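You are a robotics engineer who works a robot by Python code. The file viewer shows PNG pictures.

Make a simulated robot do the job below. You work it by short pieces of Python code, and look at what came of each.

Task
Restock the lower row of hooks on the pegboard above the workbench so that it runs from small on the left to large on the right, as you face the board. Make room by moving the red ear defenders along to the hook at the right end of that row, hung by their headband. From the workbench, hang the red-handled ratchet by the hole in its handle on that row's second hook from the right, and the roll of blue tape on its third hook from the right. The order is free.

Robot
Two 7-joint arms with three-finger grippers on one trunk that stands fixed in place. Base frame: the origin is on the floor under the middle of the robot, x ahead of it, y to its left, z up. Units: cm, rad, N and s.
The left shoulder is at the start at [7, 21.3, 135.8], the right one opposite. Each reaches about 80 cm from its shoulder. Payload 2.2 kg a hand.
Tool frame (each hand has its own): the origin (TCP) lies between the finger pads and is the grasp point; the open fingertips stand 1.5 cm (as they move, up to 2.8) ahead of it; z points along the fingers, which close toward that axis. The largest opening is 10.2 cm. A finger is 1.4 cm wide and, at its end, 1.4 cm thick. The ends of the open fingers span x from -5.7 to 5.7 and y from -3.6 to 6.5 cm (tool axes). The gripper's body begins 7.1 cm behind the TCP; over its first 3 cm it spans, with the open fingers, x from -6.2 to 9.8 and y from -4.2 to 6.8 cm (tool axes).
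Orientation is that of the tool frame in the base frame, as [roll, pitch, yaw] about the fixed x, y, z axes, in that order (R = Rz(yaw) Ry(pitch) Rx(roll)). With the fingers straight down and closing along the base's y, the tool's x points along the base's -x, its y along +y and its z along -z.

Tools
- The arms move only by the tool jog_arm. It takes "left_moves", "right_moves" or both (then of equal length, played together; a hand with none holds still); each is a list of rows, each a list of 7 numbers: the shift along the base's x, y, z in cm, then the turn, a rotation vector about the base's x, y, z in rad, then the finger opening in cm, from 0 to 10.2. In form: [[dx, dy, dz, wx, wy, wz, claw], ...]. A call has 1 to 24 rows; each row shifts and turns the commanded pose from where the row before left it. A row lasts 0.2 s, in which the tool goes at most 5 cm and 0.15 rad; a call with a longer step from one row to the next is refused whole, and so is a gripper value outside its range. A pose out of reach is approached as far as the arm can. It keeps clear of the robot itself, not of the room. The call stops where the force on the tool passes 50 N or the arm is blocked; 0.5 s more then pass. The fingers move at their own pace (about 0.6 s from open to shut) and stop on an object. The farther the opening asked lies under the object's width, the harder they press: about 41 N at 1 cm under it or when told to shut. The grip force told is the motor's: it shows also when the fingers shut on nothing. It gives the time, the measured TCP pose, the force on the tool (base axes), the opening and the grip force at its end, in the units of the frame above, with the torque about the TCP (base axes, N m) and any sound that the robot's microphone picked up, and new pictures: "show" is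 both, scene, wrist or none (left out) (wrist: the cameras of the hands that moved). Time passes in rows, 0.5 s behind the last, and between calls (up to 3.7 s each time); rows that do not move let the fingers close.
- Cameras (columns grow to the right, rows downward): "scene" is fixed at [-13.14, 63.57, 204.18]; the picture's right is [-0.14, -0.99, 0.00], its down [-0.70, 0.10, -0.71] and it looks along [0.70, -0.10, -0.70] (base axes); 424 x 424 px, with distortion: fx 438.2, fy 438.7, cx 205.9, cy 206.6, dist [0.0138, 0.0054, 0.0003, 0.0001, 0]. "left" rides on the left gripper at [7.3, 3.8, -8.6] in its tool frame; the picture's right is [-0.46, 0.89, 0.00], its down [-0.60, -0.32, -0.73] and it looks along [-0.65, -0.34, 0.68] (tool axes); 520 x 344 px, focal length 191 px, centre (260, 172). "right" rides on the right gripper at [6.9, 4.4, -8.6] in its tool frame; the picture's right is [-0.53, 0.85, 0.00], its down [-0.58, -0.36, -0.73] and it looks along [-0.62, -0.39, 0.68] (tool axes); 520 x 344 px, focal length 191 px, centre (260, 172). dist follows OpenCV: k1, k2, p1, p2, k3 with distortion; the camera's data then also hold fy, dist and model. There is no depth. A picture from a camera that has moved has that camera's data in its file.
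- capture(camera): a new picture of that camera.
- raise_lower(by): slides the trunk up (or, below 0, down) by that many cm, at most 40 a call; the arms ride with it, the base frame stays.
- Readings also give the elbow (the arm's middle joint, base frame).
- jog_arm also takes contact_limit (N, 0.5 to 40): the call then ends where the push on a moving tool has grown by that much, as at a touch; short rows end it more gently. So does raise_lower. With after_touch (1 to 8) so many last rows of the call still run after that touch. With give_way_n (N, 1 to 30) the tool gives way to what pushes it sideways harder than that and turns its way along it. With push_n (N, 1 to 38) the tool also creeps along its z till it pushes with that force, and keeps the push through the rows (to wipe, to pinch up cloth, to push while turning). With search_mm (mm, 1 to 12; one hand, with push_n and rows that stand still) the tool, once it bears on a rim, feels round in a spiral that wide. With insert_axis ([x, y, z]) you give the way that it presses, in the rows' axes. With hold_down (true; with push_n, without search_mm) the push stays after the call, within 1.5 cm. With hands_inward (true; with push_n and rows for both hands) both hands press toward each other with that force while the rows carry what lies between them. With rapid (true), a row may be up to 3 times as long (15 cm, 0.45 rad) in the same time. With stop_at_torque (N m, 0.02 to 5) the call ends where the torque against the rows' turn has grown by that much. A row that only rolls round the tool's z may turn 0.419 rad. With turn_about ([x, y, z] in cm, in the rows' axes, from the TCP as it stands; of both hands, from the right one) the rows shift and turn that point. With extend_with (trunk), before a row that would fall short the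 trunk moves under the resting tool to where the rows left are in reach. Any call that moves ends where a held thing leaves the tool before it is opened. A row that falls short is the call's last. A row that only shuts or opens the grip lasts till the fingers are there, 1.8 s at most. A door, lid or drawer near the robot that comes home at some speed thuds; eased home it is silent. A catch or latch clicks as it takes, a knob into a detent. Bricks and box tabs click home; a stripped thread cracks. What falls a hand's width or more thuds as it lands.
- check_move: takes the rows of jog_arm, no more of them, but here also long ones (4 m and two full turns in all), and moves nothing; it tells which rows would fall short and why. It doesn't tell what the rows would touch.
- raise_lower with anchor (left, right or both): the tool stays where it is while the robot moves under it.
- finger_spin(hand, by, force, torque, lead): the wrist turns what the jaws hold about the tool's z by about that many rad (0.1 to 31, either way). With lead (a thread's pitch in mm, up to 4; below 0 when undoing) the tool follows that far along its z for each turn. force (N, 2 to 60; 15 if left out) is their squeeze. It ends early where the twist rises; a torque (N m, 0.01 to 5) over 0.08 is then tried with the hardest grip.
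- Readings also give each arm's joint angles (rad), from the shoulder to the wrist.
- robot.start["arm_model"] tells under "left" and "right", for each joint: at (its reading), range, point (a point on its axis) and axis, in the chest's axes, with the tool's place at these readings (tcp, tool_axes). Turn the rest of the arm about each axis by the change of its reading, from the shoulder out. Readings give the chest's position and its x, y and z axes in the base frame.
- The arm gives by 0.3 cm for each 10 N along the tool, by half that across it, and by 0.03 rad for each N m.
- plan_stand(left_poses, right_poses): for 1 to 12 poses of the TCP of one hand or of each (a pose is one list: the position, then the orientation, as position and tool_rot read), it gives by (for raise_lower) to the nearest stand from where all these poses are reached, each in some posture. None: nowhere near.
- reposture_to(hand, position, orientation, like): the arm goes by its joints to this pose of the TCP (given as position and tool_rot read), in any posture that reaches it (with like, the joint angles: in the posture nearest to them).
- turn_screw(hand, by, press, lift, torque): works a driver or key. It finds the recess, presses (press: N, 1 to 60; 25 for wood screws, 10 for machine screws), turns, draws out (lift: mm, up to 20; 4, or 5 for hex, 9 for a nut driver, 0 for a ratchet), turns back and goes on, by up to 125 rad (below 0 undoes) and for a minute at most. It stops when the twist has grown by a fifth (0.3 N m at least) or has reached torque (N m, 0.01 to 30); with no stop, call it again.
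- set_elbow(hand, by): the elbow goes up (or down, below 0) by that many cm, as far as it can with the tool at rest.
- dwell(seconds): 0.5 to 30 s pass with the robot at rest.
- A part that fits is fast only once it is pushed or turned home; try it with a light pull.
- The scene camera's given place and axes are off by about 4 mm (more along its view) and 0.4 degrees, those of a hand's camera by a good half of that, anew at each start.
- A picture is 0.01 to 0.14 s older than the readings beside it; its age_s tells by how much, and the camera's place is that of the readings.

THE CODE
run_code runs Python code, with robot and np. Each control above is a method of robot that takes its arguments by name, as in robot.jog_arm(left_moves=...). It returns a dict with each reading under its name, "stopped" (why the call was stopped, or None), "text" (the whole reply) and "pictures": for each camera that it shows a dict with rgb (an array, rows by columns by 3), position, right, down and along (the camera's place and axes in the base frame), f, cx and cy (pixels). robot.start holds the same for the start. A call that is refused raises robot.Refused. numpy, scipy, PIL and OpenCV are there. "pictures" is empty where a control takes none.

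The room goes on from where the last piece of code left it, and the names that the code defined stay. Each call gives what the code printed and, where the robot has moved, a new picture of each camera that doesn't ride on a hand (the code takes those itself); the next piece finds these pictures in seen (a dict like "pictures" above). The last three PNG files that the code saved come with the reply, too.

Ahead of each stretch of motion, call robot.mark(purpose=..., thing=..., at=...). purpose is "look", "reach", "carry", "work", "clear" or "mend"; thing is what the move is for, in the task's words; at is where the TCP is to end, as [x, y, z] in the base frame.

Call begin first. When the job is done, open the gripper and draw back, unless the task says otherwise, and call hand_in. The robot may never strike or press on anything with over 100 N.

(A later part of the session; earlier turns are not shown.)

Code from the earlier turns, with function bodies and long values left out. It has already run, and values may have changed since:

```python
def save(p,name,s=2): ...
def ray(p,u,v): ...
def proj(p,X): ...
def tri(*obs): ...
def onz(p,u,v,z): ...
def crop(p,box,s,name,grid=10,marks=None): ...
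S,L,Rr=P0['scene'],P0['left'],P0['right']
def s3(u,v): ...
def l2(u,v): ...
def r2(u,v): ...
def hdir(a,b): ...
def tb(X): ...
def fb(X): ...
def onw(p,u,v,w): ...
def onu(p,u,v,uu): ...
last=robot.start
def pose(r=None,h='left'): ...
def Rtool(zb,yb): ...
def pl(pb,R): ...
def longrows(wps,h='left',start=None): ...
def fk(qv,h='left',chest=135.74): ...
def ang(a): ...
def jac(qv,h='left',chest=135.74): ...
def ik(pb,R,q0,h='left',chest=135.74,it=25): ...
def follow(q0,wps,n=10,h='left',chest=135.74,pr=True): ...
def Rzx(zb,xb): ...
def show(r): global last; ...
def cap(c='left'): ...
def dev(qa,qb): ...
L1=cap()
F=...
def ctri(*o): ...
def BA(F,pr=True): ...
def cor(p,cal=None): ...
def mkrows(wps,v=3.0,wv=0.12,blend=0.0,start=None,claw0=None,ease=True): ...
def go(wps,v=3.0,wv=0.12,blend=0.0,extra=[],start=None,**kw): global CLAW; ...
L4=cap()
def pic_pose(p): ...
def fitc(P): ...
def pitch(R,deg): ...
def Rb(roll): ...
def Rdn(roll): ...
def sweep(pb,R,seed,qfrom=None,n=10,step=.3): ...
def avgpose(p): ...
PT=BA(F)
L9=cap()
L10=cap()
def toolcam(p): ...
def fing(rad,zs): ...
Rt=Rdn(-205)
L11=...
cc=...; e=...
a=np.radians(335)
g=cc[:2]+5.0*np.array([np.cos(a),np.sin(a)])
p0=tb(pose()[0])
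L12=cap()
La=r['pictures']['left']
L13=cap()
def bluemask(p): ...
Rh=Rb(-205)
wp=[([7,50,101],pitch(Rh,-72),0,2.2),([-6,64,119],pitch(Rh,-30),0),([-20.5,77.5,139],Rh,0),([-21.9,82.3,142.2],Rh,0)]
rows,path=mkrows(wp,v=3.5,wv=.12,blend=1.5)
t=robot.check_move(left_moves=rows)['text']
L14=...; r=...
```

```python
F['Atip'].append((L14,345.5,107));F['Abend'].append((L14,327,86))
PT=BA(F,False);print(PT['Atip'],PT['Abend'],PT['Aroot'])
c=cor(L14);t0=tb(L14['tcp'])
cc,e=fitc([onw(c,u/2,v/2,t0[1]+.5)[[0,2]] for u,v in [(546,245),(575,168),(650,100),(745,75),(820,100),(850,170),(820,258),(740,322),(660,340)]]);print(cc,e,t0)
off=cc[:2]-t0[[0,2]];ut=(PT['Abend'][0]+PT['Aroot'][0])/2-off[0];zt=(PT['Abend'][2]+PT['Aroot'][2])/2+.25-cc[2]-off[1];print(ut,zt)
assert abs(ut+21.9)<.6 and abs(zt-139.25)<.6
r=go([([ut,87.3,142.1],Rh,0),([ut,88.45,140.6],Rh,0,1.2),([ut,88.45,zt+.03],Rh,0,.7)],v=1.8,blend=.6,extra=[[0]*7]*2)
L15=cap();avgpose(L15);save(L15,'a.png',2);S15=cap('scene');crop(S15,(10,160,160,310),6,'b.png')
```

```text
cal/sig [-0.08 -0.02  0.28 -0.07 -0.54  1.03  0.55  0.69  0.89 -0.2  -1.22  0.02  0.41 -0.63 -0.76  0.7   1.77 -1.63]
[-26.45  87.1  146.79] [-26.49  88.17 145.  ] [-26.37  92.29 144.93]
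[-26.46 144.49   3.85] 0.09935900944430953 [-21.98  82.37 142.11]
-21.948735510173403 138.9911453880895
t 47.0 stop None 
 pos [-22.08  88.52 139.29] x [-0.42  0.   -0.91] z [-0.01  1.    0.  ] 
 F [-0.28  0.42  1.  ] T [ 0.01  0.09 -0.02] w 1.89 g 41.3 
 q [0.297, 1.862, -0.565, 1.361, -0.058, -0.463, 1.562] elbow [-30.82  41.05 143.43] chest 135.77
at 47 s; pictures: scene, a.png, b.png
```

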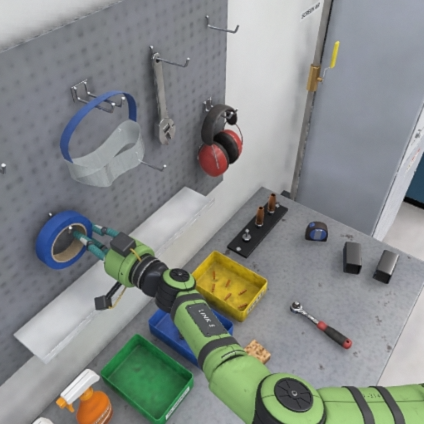

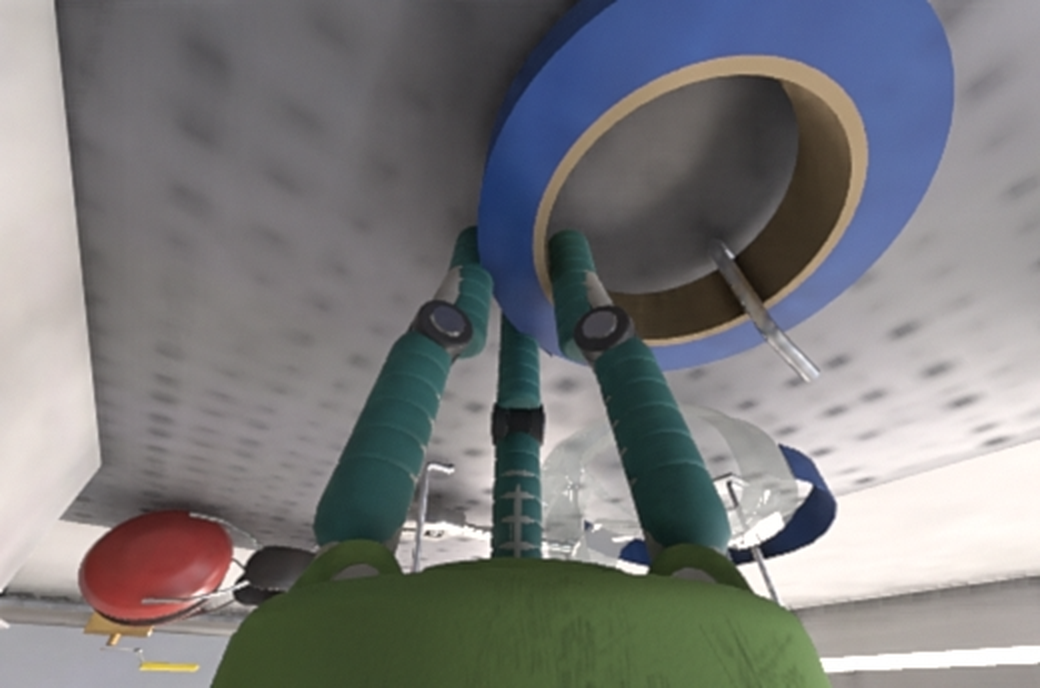

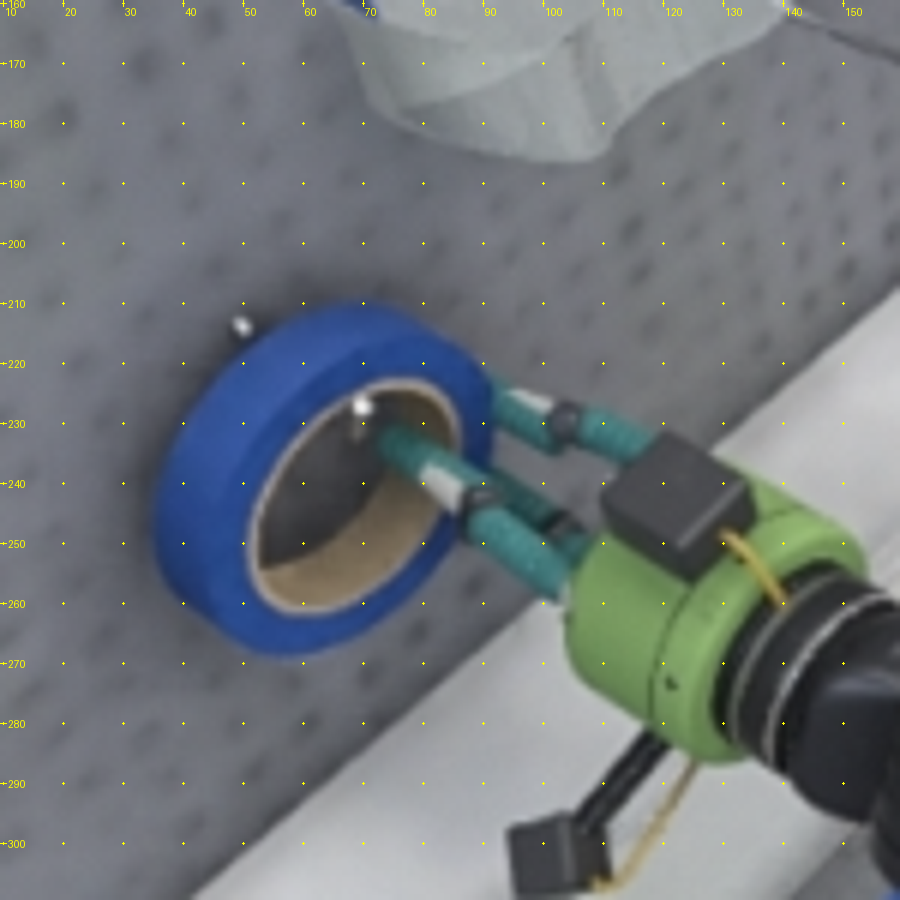

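```python
crop(L12,(110,140,170,200),16,'a.png',grid=5);crop(L13,(120,120,180,180),16,'b.png',grid=5);crop(L11,(75,160,135,220),16,'c.png',grid=5)
```

```text
at 47 s; pictures: a.png, b.png, c.png
```

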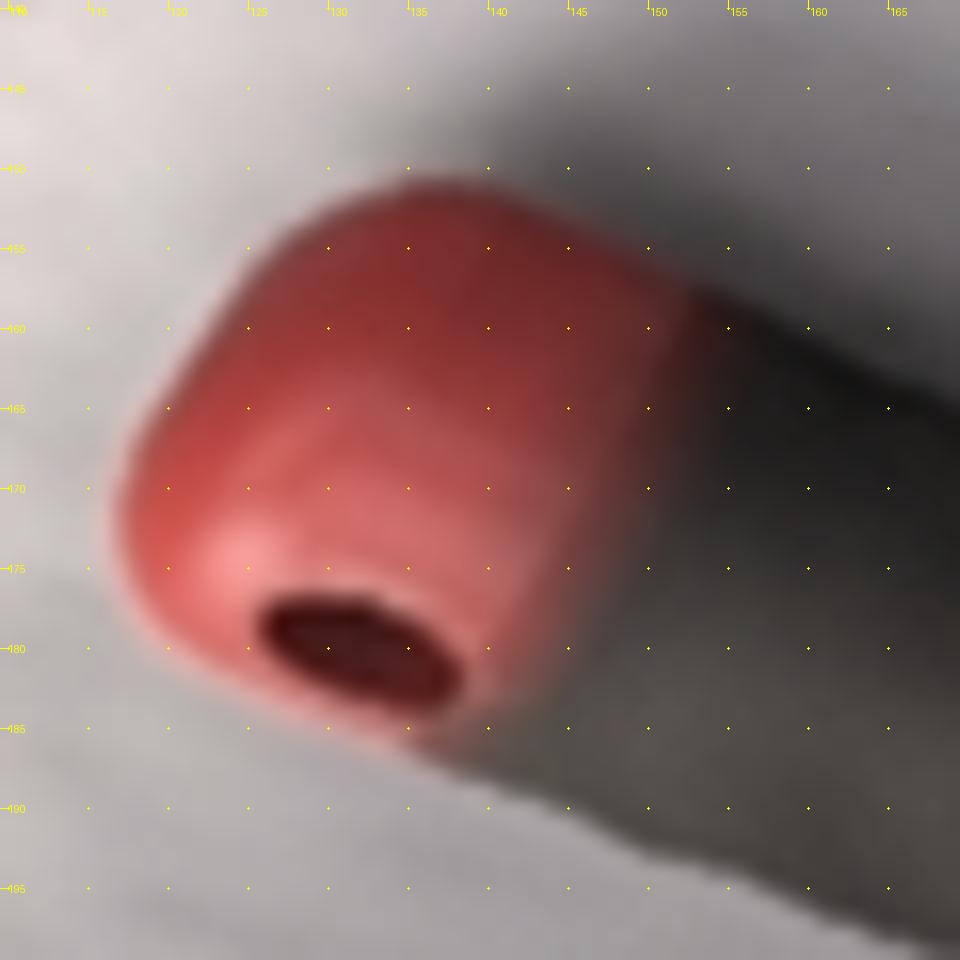

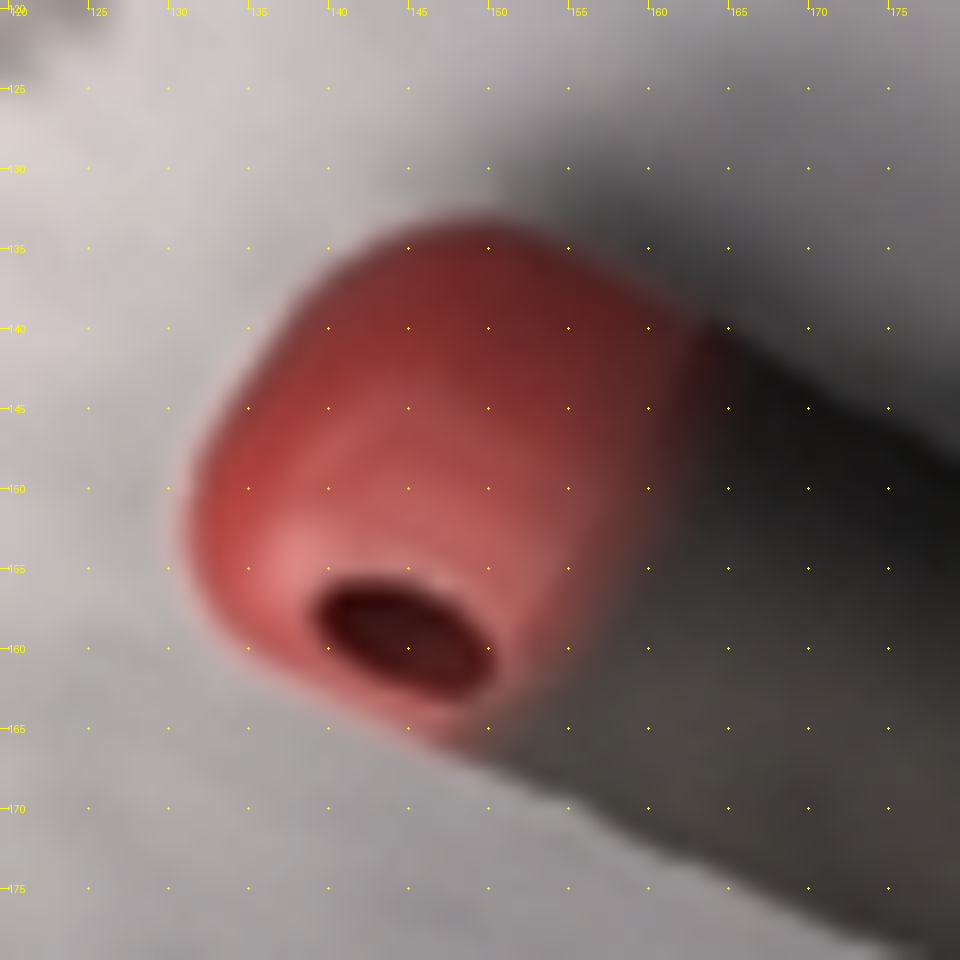

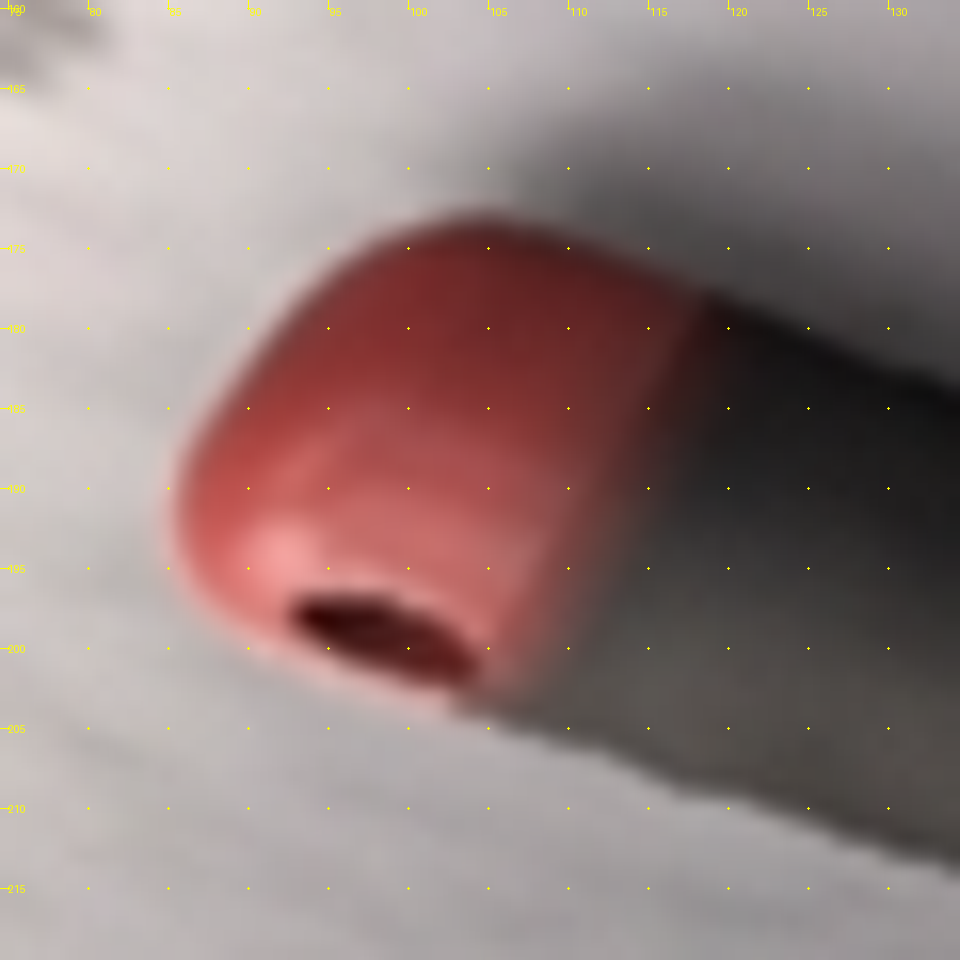

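```python
crop(L12,(205,185,305,265),10,'a.png',grid=5);crop(L9,(0,110,130,240),7,'b.png',grid=10);crop(L15,(190,215,250,295),12,'c.png',grid=5,marks=[proj(cor(L15),fb(PT[k])) for k in ('Btip','Bbend','Btop','Broot')])
```

```text
at 47 s; pictures: a.png, b.png, c.png
```

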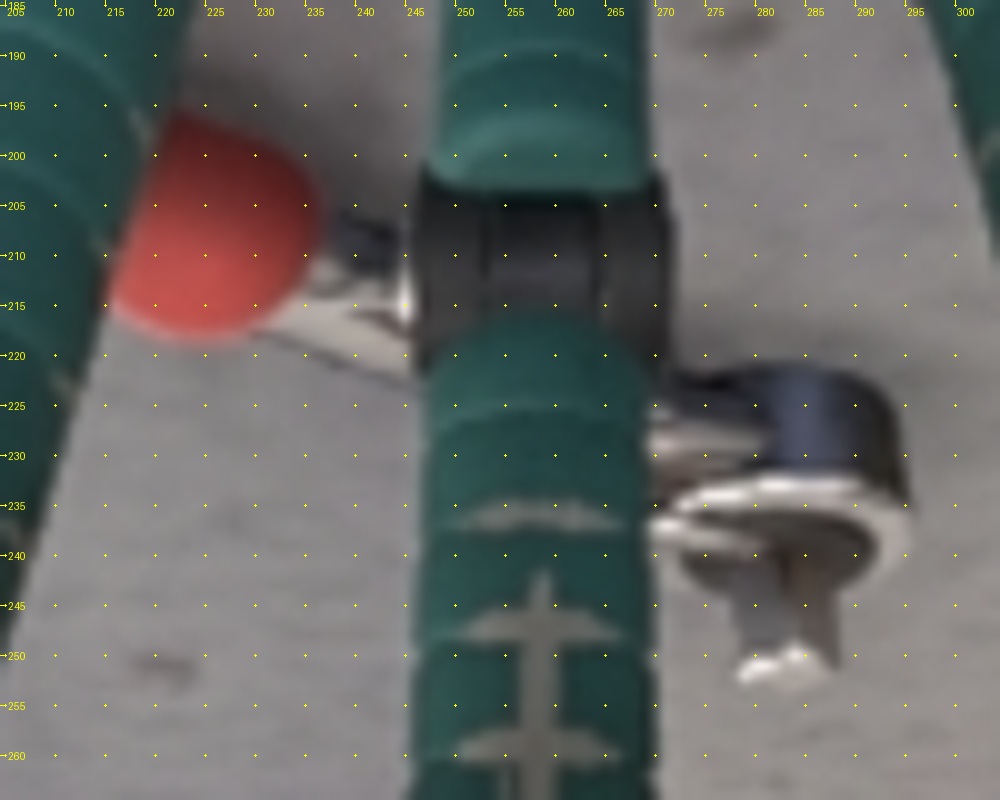

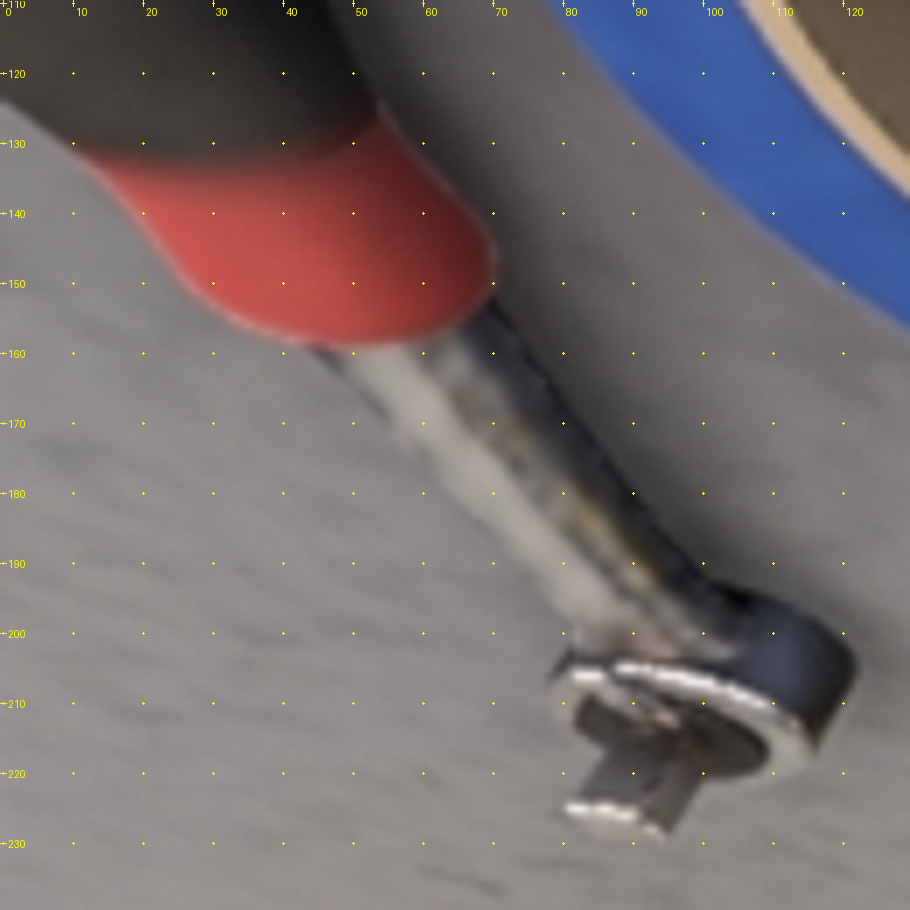

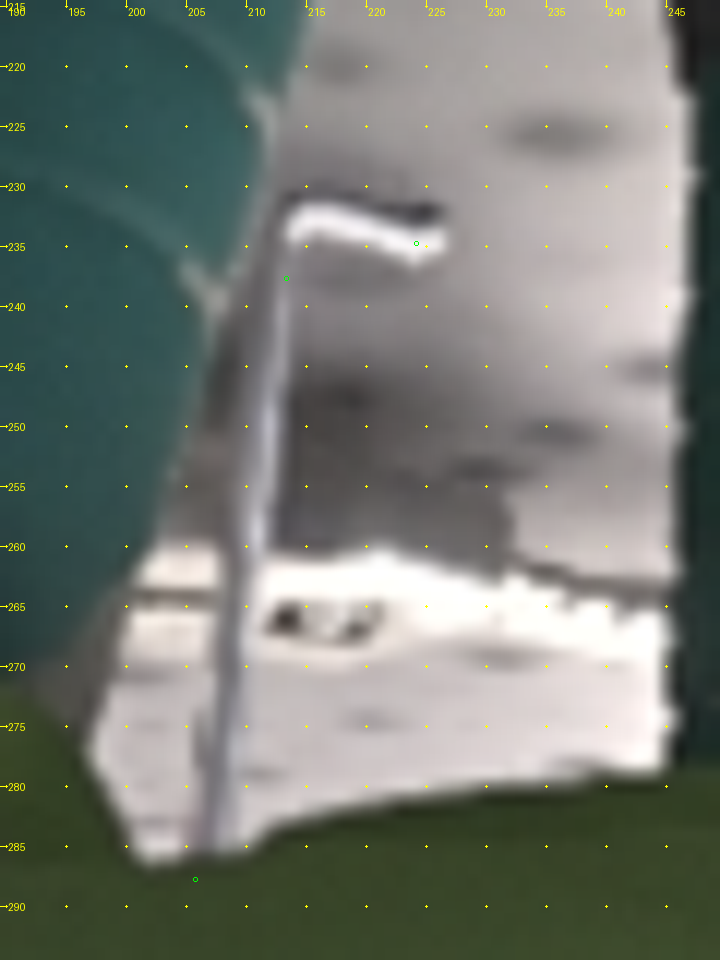

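```python
F['hole']+=[(L12,132,180.3),(L13,144.8,159.4),(L11,98.7,199.3)]
F['drive']+=[(L12,283,251.3),(L9,87.5,226.8),(L10,54,47.5)]
F['spot2']+=[(L12,101,133),(L13,117,117)]
del F['spot2'][-2:]
F['Broot']=[(L1,256.6,18.9),(L4,306.5,57.5),(L15,213,232.5)];F['Btop'].append((L15,224.8,234))
PT=BA(F)
h=PT['hole']
for p,a,b in ((L12,(125.5,178.5),(138.7,182.3)),(L13,(139,157.5),(150.7,161.5)),(L11,(92.6,197.5),(104.7,201.3)),(L12,(116.5,173.5),(143,183))):
    A,Bb=tb(onz(cor(p),*a,h[2])),tb(onz(cor(p),*b,h[2]));print(A,Bb,np.linalg.norm(A-Bb))
ax=PT['drive']-h;ax[2]=0;print(np.linalg.norm(ax));ax/=np.linalg.norm(ax);print(ax,np.degrees(np.arctan2(ax[0],ax[1])))
for uv in [(317.5,322.5),(324.5,328),(345,342),(351,346)]: print((tb(onz(cor(S),*uv,91.6))-h)@ax)
```

```text
cal/sig [-0.02  0.1   0.28  0.   -0.63  1.04  0.4   0.6   0.91 -0.36 -0.92  0.09  0.37 -0.46 -0.6   0.47  1.89 -1.82]
Btip [ -3.6   84.49 146.95] sd [0.03 0.06 0.03] res [ 0.18  0.02 -0.67 -0.05 -0.61  0.37  0.21  0.16  0.09  0.28 -0.26 -0.94]
Bbend [ -3.59  85.41 145.23] sd [0.03 0.07 0.04] res [ 0.17 -0.63  0.41  0.48 -1.7   0.68  0.7   0.01  0.04  0.41  0.13 -0.58]
Btop [ -3.6   92.54 146.72] sd [0.03 0.07 0.03] res [ 0.59 -0.25 -0.24  0.27  0.06  0.01  0.13 -0.29  0.12  0.06 -0.03  0.26 -0.44  0.28]
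bandend [ -8.81  87.68 138.86] sd [0.05 0.11 0.07] res [-0.04 -0.08  0.01  0.16  0.08  0.15]
pivot [ -9.12  85.72 132.36] sd [0.05 0.12 0.1 ] res [-0.19  0.37 -0.41 -0.2  -0.39 -0.31]
Atop [-26.41  92.58 146.78] sd [0.09 0.12 0.09] res [ 0.    0.05 -0.03 -0.04]
Aroot [-26.39  92.31 144.93] sd [0.09 0.09 0.06] res [-0.15 -0.41  0.22 -0.01  0.01  0.24]
Abend [-26.48  88.19 144.99] sd [0.04 0.09 0.05] res [ 0.41  0.12 -0.2  -0.35  0.07 -0.13]
Atip [-26.44  87.11 146.79] sd [0.04 0.06 0.04] res [ 0.03 -0.15 -0.52  0.48  0.4   0.08 -0.08 -0.43  0.01  0.05]
gog1 [-14.83  83.58 167.27] sd [0.07 0.09 0.08] res [-0.17  0.27 -0.08 -0.11]
gog2 [-12.59  83.61 167.26] sd [0.07 0.09 0.07] res [-0.03  0.04 -0.01 -0.01]
shelf [-41.97  92.66 125.62] sd [0.11 0.15 0.16] res [ 0.01  0.03 -0.02 -0.04]
hole [16.72 41.24 92.35] sd [0.11 0.04 0.09] res [-0.37 -0.08  0.52 -0.02 -0.27  0.13 -1.27 -0.1   0.65 -0.2   0.24  0.27]
spot1 [13.   52.55 89.98] sd [0.11 0.13 0.22] res [-0.17  0.24  0.42 -0.12 -0.17 -0.27 -0.25  0.06]
spot2 [16.01 38.06 90.02] sd [0.16 0.11 0.38] res [ 0.27 -0.12  0.32 -0.35  0.01  0.07]
spot3 [ 6.76 43.81 90.53] sd [0.1  0.08 0.44] res [ 0.26  0.11  0.22 -0.34 -0.08  0.06]
drive [18.76 58.03 93.13] sd [0.08 0.08 0.08] res [-0.07  0.36  0.13 -0.23  0.53 -0.03 -1.    0.   -0.17 -0.39  0.07  0.32  0.31 -0.08]
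bcorner [ 29.29  92.46 115.71] sd [0.31 0.33 0.34] res [-0.17 -0.74 -0.44 -0.39  0.02 -0.26]
bench1 [55.09 92.03 94.5 ] sd [3.5  1.96 3.55] res [-0.02  0.08 -0.01  0.12]
bench2 [57.47 30.85 92.16] sd [0.71 0.21 0.87] res [-0.1  -0.37  0.1   0.31]
Broot [ -3.58  92.29 144.96] sd [0.04 0.09 0.04] res [ 1.08  0.86 -0.11 -0.52  0.37  0.29]
C1tip [ 20.73  84.56 146.98] sd [0.05 0.15 0.05] res [-0.01 -0.01 -0.    0.06]
C1bend [ 20.78  85.54 145.22] sd [0.05 0.15 0.07] res [-0.01 -0.02  0.01  0.09]
C1root [ 20.77  92.17 145.11] sd [0.05 0.17 0.07] res [ 0.08  0.13  0.02 -0.48]
C2tip [ 22.83  84.47 147.  ] sd [0.04 0.16 0.05] res [-0.02 -0.04 -0.02  0.21]
C2bend [ 22.95  85.48 145.2 ] sd [0.04 0.17 0.07] res [-0.01 -0.02  0.    0.1 ]
[16.74 40.9  92.35] [16.63 41.76 92.35] 0.8720085379459024
[16.83 40.78 92.35] [16.73 41.65 92.35] 0.876455147744028
[16.69 40.79 92.35] [16.72 41.66 92.35] 0.8751037740332294
[16.52 40.29 92.35] [16.52 42.04 92.35] 1.7500504266446808
16.90962413230492
[0.12 0.99 0.  ] 6.951908426982363
9.139147370766793
6.732238236277203
0.291219737711914
-1.5163230206058822
at 47 s; pictures: none, as the robot has not moved
```

```python
crop(S,(5,315,85,375),12,'a.png',grid=5);crop(L1,(270,190,330,255),14,'b.png',grid=5);crop(S,(175,178,225,218),18,'c.png',grid=5)
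```

```text
at 47 s; pictures: a.png, b.png, c.png
```

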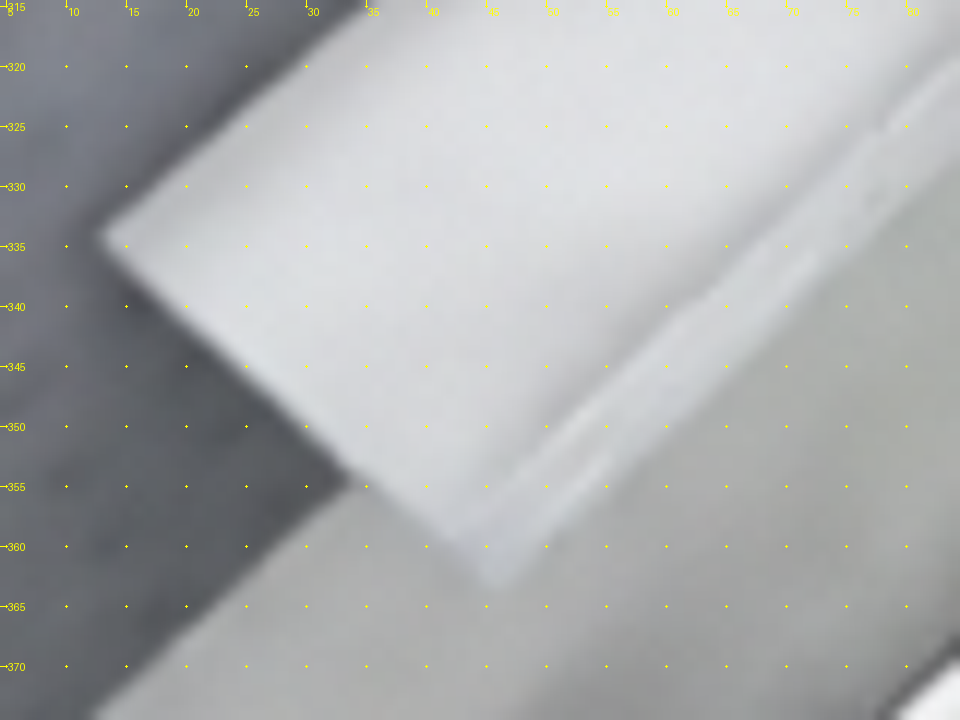

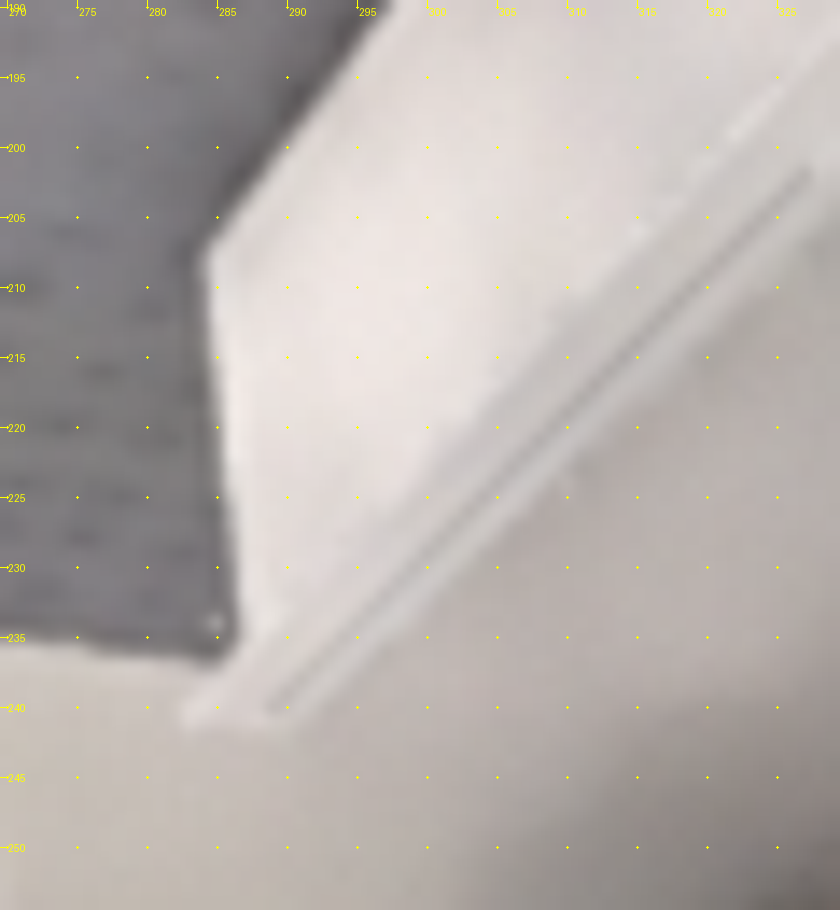

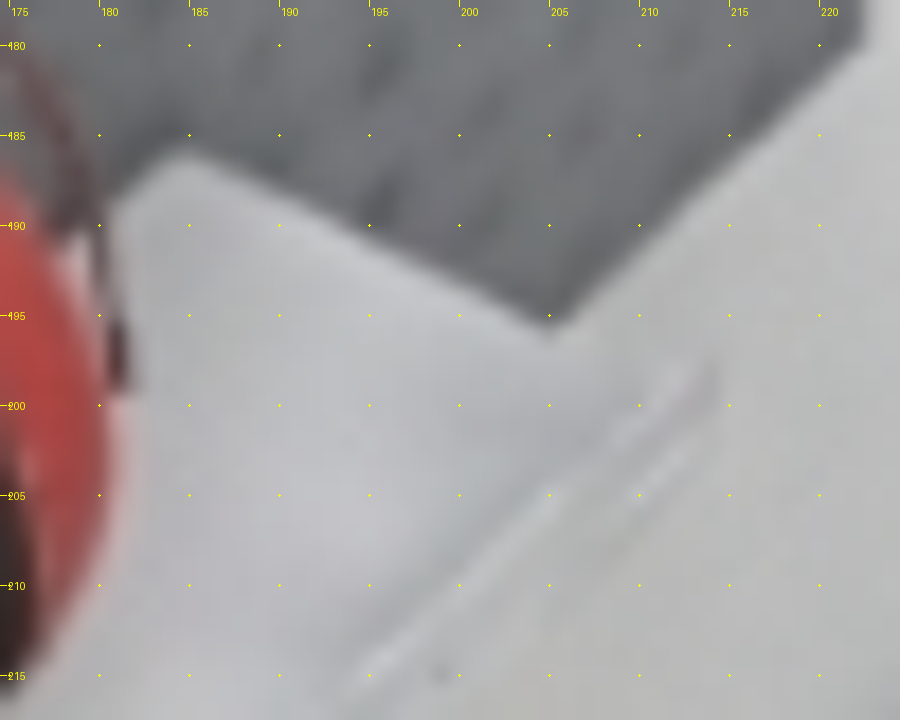

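```python
print('back',ctri((S,12.8,334.3),(L1,284,207.5)))
print('lip top',ctri((S,44.3,357.5),(L1,282.4,241)))
print('lip bottom',ctri((S,46,363.8),(L1,289.7,241.8)))
for z in (125.6,): print(tb(onz(cor(S),184.5,185.8,z)))
print(tb(onz(cor(S),214,197.5,126.8)))
# ratchet route
Rr0=Rdn(-187)
def Rhang(al,roll=0): return pitch(Rb(roll),-al)
HC=np.array([5.6,.6,1.75])
def tcp_for(hb,R,hc=None): return np.array(hb,float)-tb(R.apply(HC if hc is None else hc))
g=tcp_for([16.72,41.24,91.2],Rr0);print(g)
for name,mids in {'neg':[([10,56,112],Rhang(75,-245),0),([0,68,134],Rhang(60,-315),0)],'pos':[([10,56,112],Rhang(75,-125),0),([0,68,134],Rhang(60,-55),0)]}.items():
    wp=[([-22,81,139.2],Rh,4.2),([0,64,116],pitch(Rb(-195),-45),5),(g+[0,0,7],Rr0,5),(g,Rr0,5),(g+[0,0,5],Rr0,0)]+mids+[(tcp_for([-3.6,81,149],Rhang(62)),Rhang(62),0),(tcp_for([-3.6,84.9,146.2],Rhang(62)),Rhang(62),0),(tcp_for([-3.6,85.5,145.3],Rhang(31)),Rhang(31),0),(tcp_for([-3.6,88,145.1],Rhang(2)),Rhang(2),0)]
    print(name,robot.check_move(left_moves=longrows(wp))['text'])
    follow(last['left_joint angles'],[(str(i),w_[0],w_[1]) for i,w_ in enumerate(wp)])
```

```text
back (array([-42.01,  92.92, 125.69]), array([0.07, 0.07]))
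lip top (array([-41.71,  82.98, 127.21]), array([0.03, 0.03]))
lip bottom (array([-41.97,  83.08, 125.1 ]), array([0.03, 0.03]))
[ 12.    92.93 125.6 ]
[ 11.96  83.16 126.8 ]
[18.   46.73 92.95]
neg every row is in reach
0 [ 0.56  2.09 -0.93  1.76 -0.13 -0.63  1.76] err 0.000 elbow [-33.26  35.48 147.73]
1 [-0.56  1.83  0.27  2.22  0.73 -1.29  1.56] err 0.000 elbow [-25.8   45.34 141.38]
2 [-1.15  2.57  0.56  1.77  1.78 -0.71  1.68] err 0.200 elbow [ -3.26  48.31 144.16]
3 [-1.15  2.57  0.48  1.7   1.71 -0.55  1.74] err 0.516 elbow [ -3.4   48.39 144.01]
4 [-1.15  2.57  0.54  1.75  1.76 -0.66  1.69] err 0.289 elbow [ -3.3   48.34 144.11]
5 [-0.8   2.36  0.4   1.98  1.59 -0.91  0.61] err 0.000 elbow [-12.2   47.03 149.32]
6 [-0.2   2.14  0.3   1.72  1.66 -1.3  -1.21] err 0.000 elbow [-23.38  41.95 151.92]
7 [-0.45  2.36  0.52  0.86  1.91 -1.54 -2.61] err 0.000 elbow [-15.98  42.79 154.87]
8 [-0.64  2.39  0.56  0.63  1.96 -1.48 -2.73] err 0.000 elbow [-12.79  44.92 152.81]
9 [-0.24  2.12  0.24  1.5   1.21 -0.97 -2.  ] err 0.000 elbow [-23.51  42.61 150.87]
10 [-0.49  1.97  0.28  1.56  0.23 -0.9  -1.31] err 0.000 elbow [-23.67  45.3  145.53]
pos left hand would fall short: row 7, 8, 9, 10 (row 7: joint 6, 7 at its end (1 is at the shoulder); short by 6.0 cm and 0.279 rad; another posture of the arm reaches the last pose; with extend_with the robot looks for a place from which the rows are in reach)
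0 [ 0.56  2.09 -0.93  1.76 -0.13 -0.63  1.76] err 0.000 elbow [-33.26  35.48 147.73]
1 [-0.56  1.83  0.27  2.22  0.73 -1.29  1.56] err 0.000 elbow [-25.8   45.34 141.38]
2 [-1.15  2.57  0.56  1.77  1.78 -0.71  1.68] err 0.200 elbow [ -3.26  48.31 144.16]
3 [-1.15  2.57  0.48  1.7   1.71 -0.55  1.74] err 0.516 elbow [ -3.4   48.39 144.01]
4 [-1.15  2.57  0.54  1.75  1.76 -0.66  1.69] err 0.289 elbow [ -3.3   48.34 144.11]
5 [-0.74  2.48  0.26  1.98  1.68 -0.77  2.69] err 0.000 elbow [ -9.83  45.72 151.8 ]
6 [-0.17  2.57 -0.22  1.73  2.23 -0.77  3.  ] err 0.132 elbow [-17.12  37.   159.85]
7 [-0.38  2.57 -0.47  0.97  2.86 -1.18  3.  ] err 0.450 elbow [-14.37  40.54 157.63]
8 [-0.59  2.57 -0.39  0.66  2.86 -1.27  3.  ] err 0.339 elbow [-11.07  43.61 154.74]
9 [-0.39  2.57 -0.64  1.65  2.86 -0.03  3.  ] err 0.650 elbow [-14.72  40.69 157.42]
10 [-0.56  2.57 -0.45  1.62  2.86  0.76  2.88] err 0.436 elbow [-11.7   43.16 155.24]
at 47 s; pictures: scene
```

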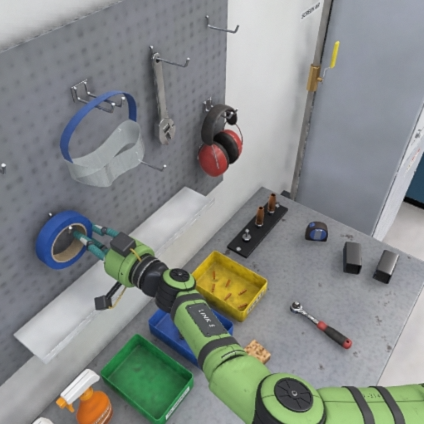

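```python
robot.mark(purpose='clear',thing='roll of blue tape',at=list(map(float,fb([-21.8,82.5,139.2]))))
rows,_=mkrows([([-22.05,85,139.25],Rh,4.2),([-21.8,82.5,139.2],Rh,4.4)],v=2.2,claw0=4.2)
r=robot.jog_arm(left_moves=[[0,0,0,0,0,0,4.2]]+rows);CLAW=4.4;show(r)
wp=[([-17,76,136],pitch(Rh,-4),4.6),([3,62,115],pitch(Rb(-195),-48),5.4),(g+[0,0.3,6.5],Rr0,6)]
rows,path=mkrows(wp,v=4.2,wv=.14,blend=1.5)
t=robot.check_move(left_moves=rows+[[0,0,-6.5,0,0,0,6]])['text'];print(len(rows),t)
L16=cap();avgpose(L16);save(L16,'b.png',2)
if t.startswith('every'):
    robot.mark(purpose='reach',thing='red-handled ratchet',at=list(map(float,fb(g))))
    r=go(wp,v=4.2,wv=.14,blend=1.5)
    L17=cap();avgpose(L17);save(L17,'a.png',2)
```

```text
t 49.1 stop None 
 pos [-21.73  82.48 139.  ] x [-0.42 -0.   -0.91] z [ 0.01  1.   -0.01] 
 F [0.35 0.35 0.3 ] T [ 0.02 -0.01  0.01] w 4.0 g 0.1 
 q [0.504, 2.056, -0.874, 1.689, -0.119, -0.604, 1.754] elbow [-32.49  36.72 147.1 ] chest 135.76
18 left hand would fall short: row 17, 18, 19 (row 17: joint 1, 2 at its end (1 is at the shoulder); short by 3.3 cm and 0.087 rad; another posture of the arm reaches the last pose; with extend_with the robot looks for a place from which the rows are in reach)
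at 49 s; pictures: scene, b.png
```

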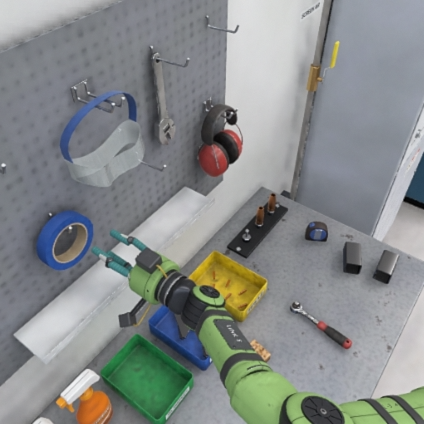

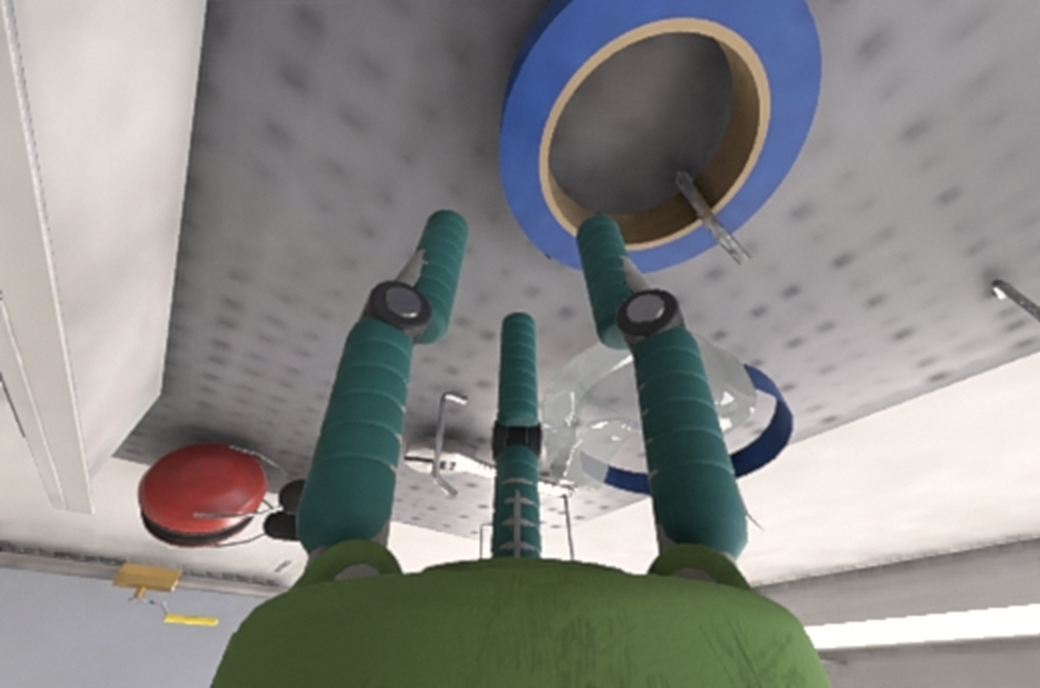

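```python
def simrows(path,q=None):
    qv=np.array(q if q is not None else last['left_joint angles'],float);out=[]
    for pb,R in path:
        qv,e=ik(pb,R,qv);out.append(np.r_[qv,e])
    return np.array(out)
cands={'a':[([-18,74,133],pitch(Rh,-8),4.6),([-4,60,110],pitch(Rb(-195),-40),5.4),(g+[0,0.3,6.5],Rr0,6)],
'b':[([-18,75,132],pitch(Rh,-2),4.6),([-2,64,110],pitch(Rb(-195),-25),5.4),(g+[0,0.3,6.5],Rr0,6)],
'c':[([-18,76,135],pitch(Rh,-5),4.6),([-3,62,118],pitch(Rb(-195),-32),5.4),(g+[0,0.3,6.5],Rr0,6)]}
for k,wp in cands.items():
    rows,path=mkrows(wp,v=4.2,wv=.14,blend=1.5)
    print(k,len(rows),robot.check_move(left_moves=rows+[[0,0,-6.5,0,0,0,6]])['text']);print(simrows(path)[[4,8,12,-1]])
crop(L16,(205,185,245,255),14,'c.png',grid=5,marks=[proj(cor(L16),fb(PT[k])) for k in ('Btip','Bbend','Btop','Broot')])
```

```text
a 19 every row is in reach
[[ 0.47  2.16 -0.97  2.2   0.06 -0.93  1.76  0.  ]
 [ 0.33  1.85 -0.85  2.38  0.26 -1.25  1.69  0.  ]
 [ 0.39  1.27 -0.72  2.3   0.52 -1.62  1.46  0.  ]
 [ 0.63  0.62 -0.75  1.74  0.87 -1.8   1.39  0.  ]]
b 20 every row is in reach
[[ 0.53  2.01 -1.06  2.16 -0.14 -1.06  1.79  0.  ]
 [ 0.46  1.62 -1.02  2.26 -0.06 -1.39  1.68  0.  ]
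 [ 0.55  1.21 -0.96  2.22  0.29 -1.62  1.52  0.  ]
 [ 0.7   0.66 -0.85  1.74  0.94 -1.74  1.44  0.  ]]
c 18 every row is in reach
[[ 0.43  2.12 -0.86  2.22  0.13 -0.99  1.72  0.  ]
 [ 0.26  1.71 -0.57  2.41  0.39 -1.44  1.57  0.  ]
 [ 0.46  0.96 -0.55  2.23  0.56 -1.91  1.3   0.  ]
 [ 0.55  0.53 -0.61  1.74  0.76 -1.88  1.31  0.  ]]
at 49 s; pictures: scene, c.png
```

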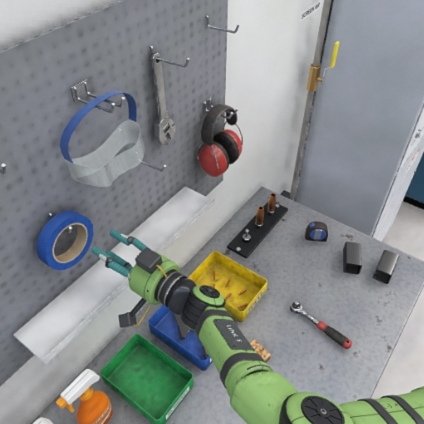

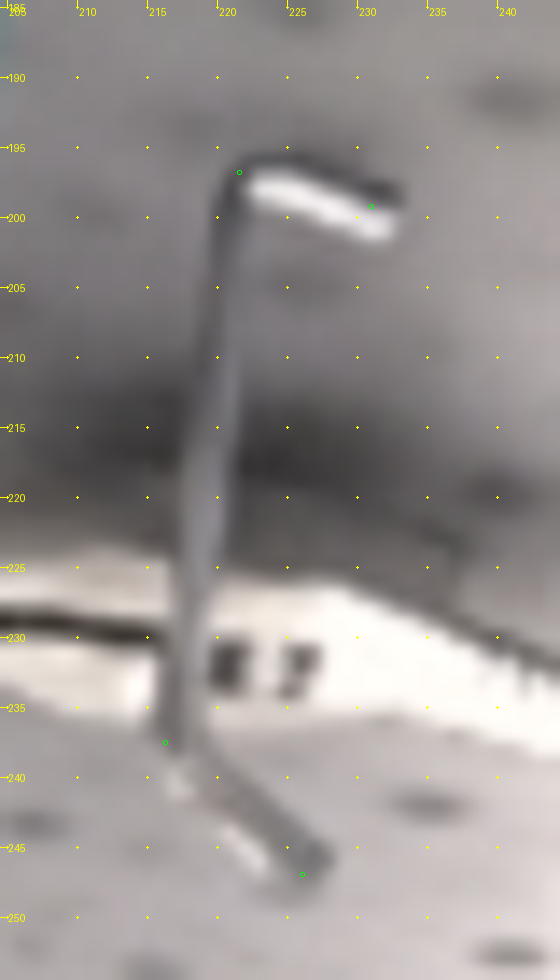

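```python
F['Btip'].append((L16,226.5,246.9));F['Bbend'].append((L16,217,238.3));F['Broot'].append((L16,221.5,197.3))
robot.mark(purpose='reach',thing='red-handled ratchet',at=list(map(float,fb(g))))
r=go(cands['a'],v=4.2,wv=.14,blend=1.5,extra=[[0]*6+[6]])
L17=cap();avgpose(L17);save(L17,'a.png',2)
c=cor(L17);h=PT['hole'];lat=np.array([ax[1],-ax[0],0])
crop(L17,(160,0,280,150),7,'b.png',marks=[proj(c,fb(h))]+[proj(c,fb([*(h+ax*s+lat*k)[:2],91.2])) for s in range(0,10) for k in (-1.2,1.2)])
```

```text
t 53.3 stop None 
 pos [18.09 46.92 99.42] x [-0.12 -0.99  0.  ] z [-0.01 -0.   -1.  ] 
 F [-0.14  0.42 -0.1 ] T [-0.04 -0.01  0.  ] w 5.59 g 0.1 
 q [0.644, 0.616, -0.759, 1.744, 0.874, -1.805, 1.398] elbow [ -9.13  43.42 116.31] chest 135.75
at 53 s; pictures: scene, a.png, b.png
```

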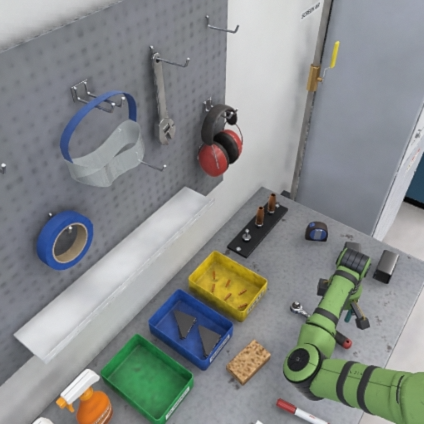

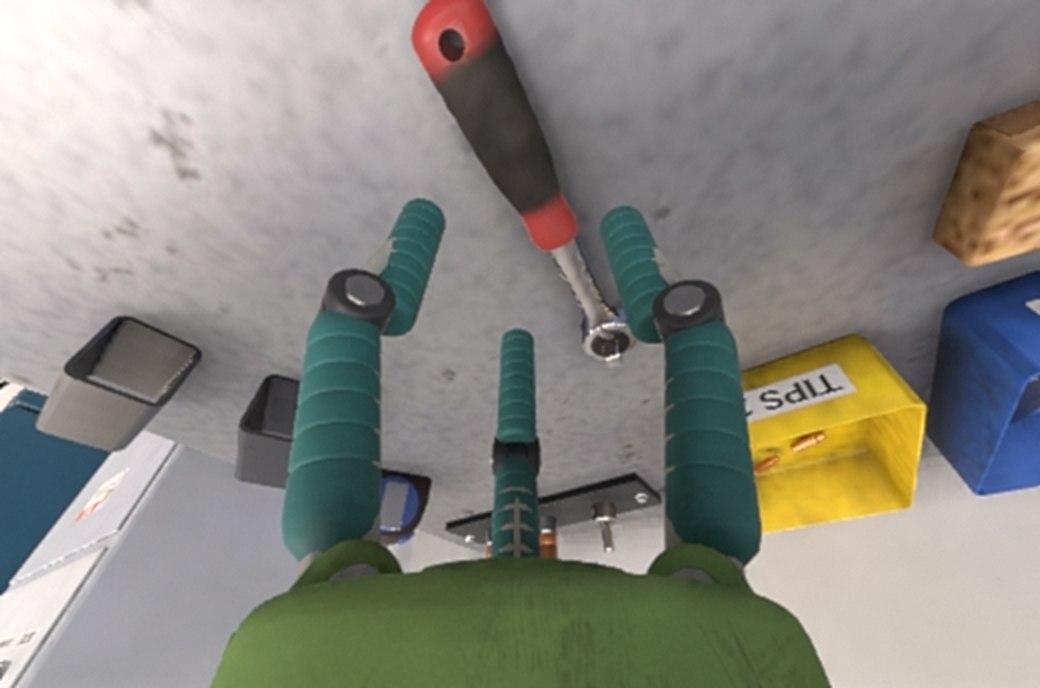

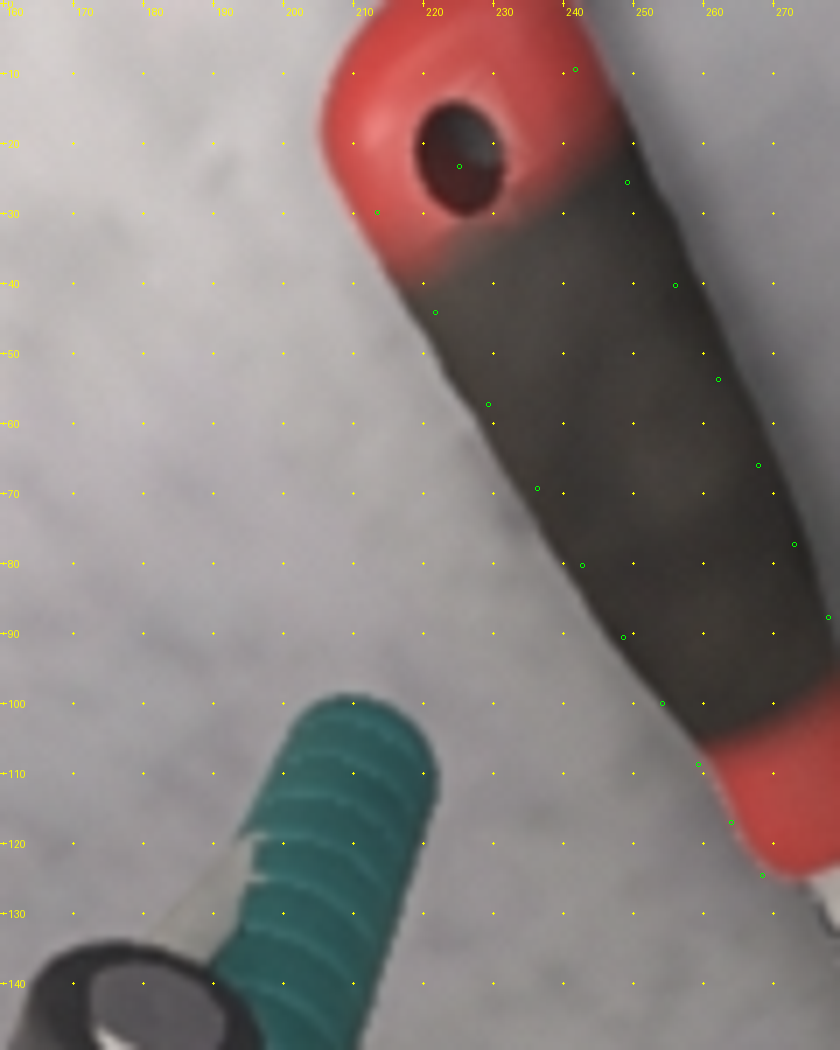

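```python
F['hole'].append((L17,225.3,22));F['drive'].append((L17,306.5,179.5))
PT=BA(F,False);print(PT['hole'],PT['drive'],PT['Btip'],PT['Bbend'],PT['Broot'])
g=tcp_for([*PT['hole'][:2],91.2],Rr0,[4.8,.68,1.65]);print(g)
robot.mark(purpose='reach',thing='red-handled ratchet',at=list(map(float,fb(g))))
r=go([(g+[0,0,3],Rr0,5.6),(g,Rr0,5.2,1.3)],v=2,blend=.5,extra=[[0]*7])
L18=cap();avgpose(L18);save(L18,'a.png',2)
crop(L18,(140,20,260,140),8,'b.png')
```

```text
cal/sig [-0.03  0.1   0.23  0.01 -0.61  1.11  0.35  0.58  0.89 -0.34 -0.92  0.25  0.36 -0.51 -0.66  0.54  1.72 -1.67]
[16.67 41.21 92.37] [18.8  58.02 93.1 ] [ -3.6   84.5  146.96] [ -3.58  85.36 145.26] [ -3.57  92.27 144.97]
[17.93 45.89 92.85]
t 56.1 stop None 
 pos [17.76 46.01 92.91] x [-0.12 -0.99 -0.01] z [ 0.    0.01 -1.  ] 
 F [-0.57 -0.14  0.  ] T [ 0.16 -0.06 -0.02] w 3.65 g 40.2 
 q [0.56, 0.597, -0.833, 1.646, 0.789, -1.627, 1.374] elbow [ -9.98  41.6  114.48] chest 135.77
at 56 s; pictures: scene, a.png, b.png
```

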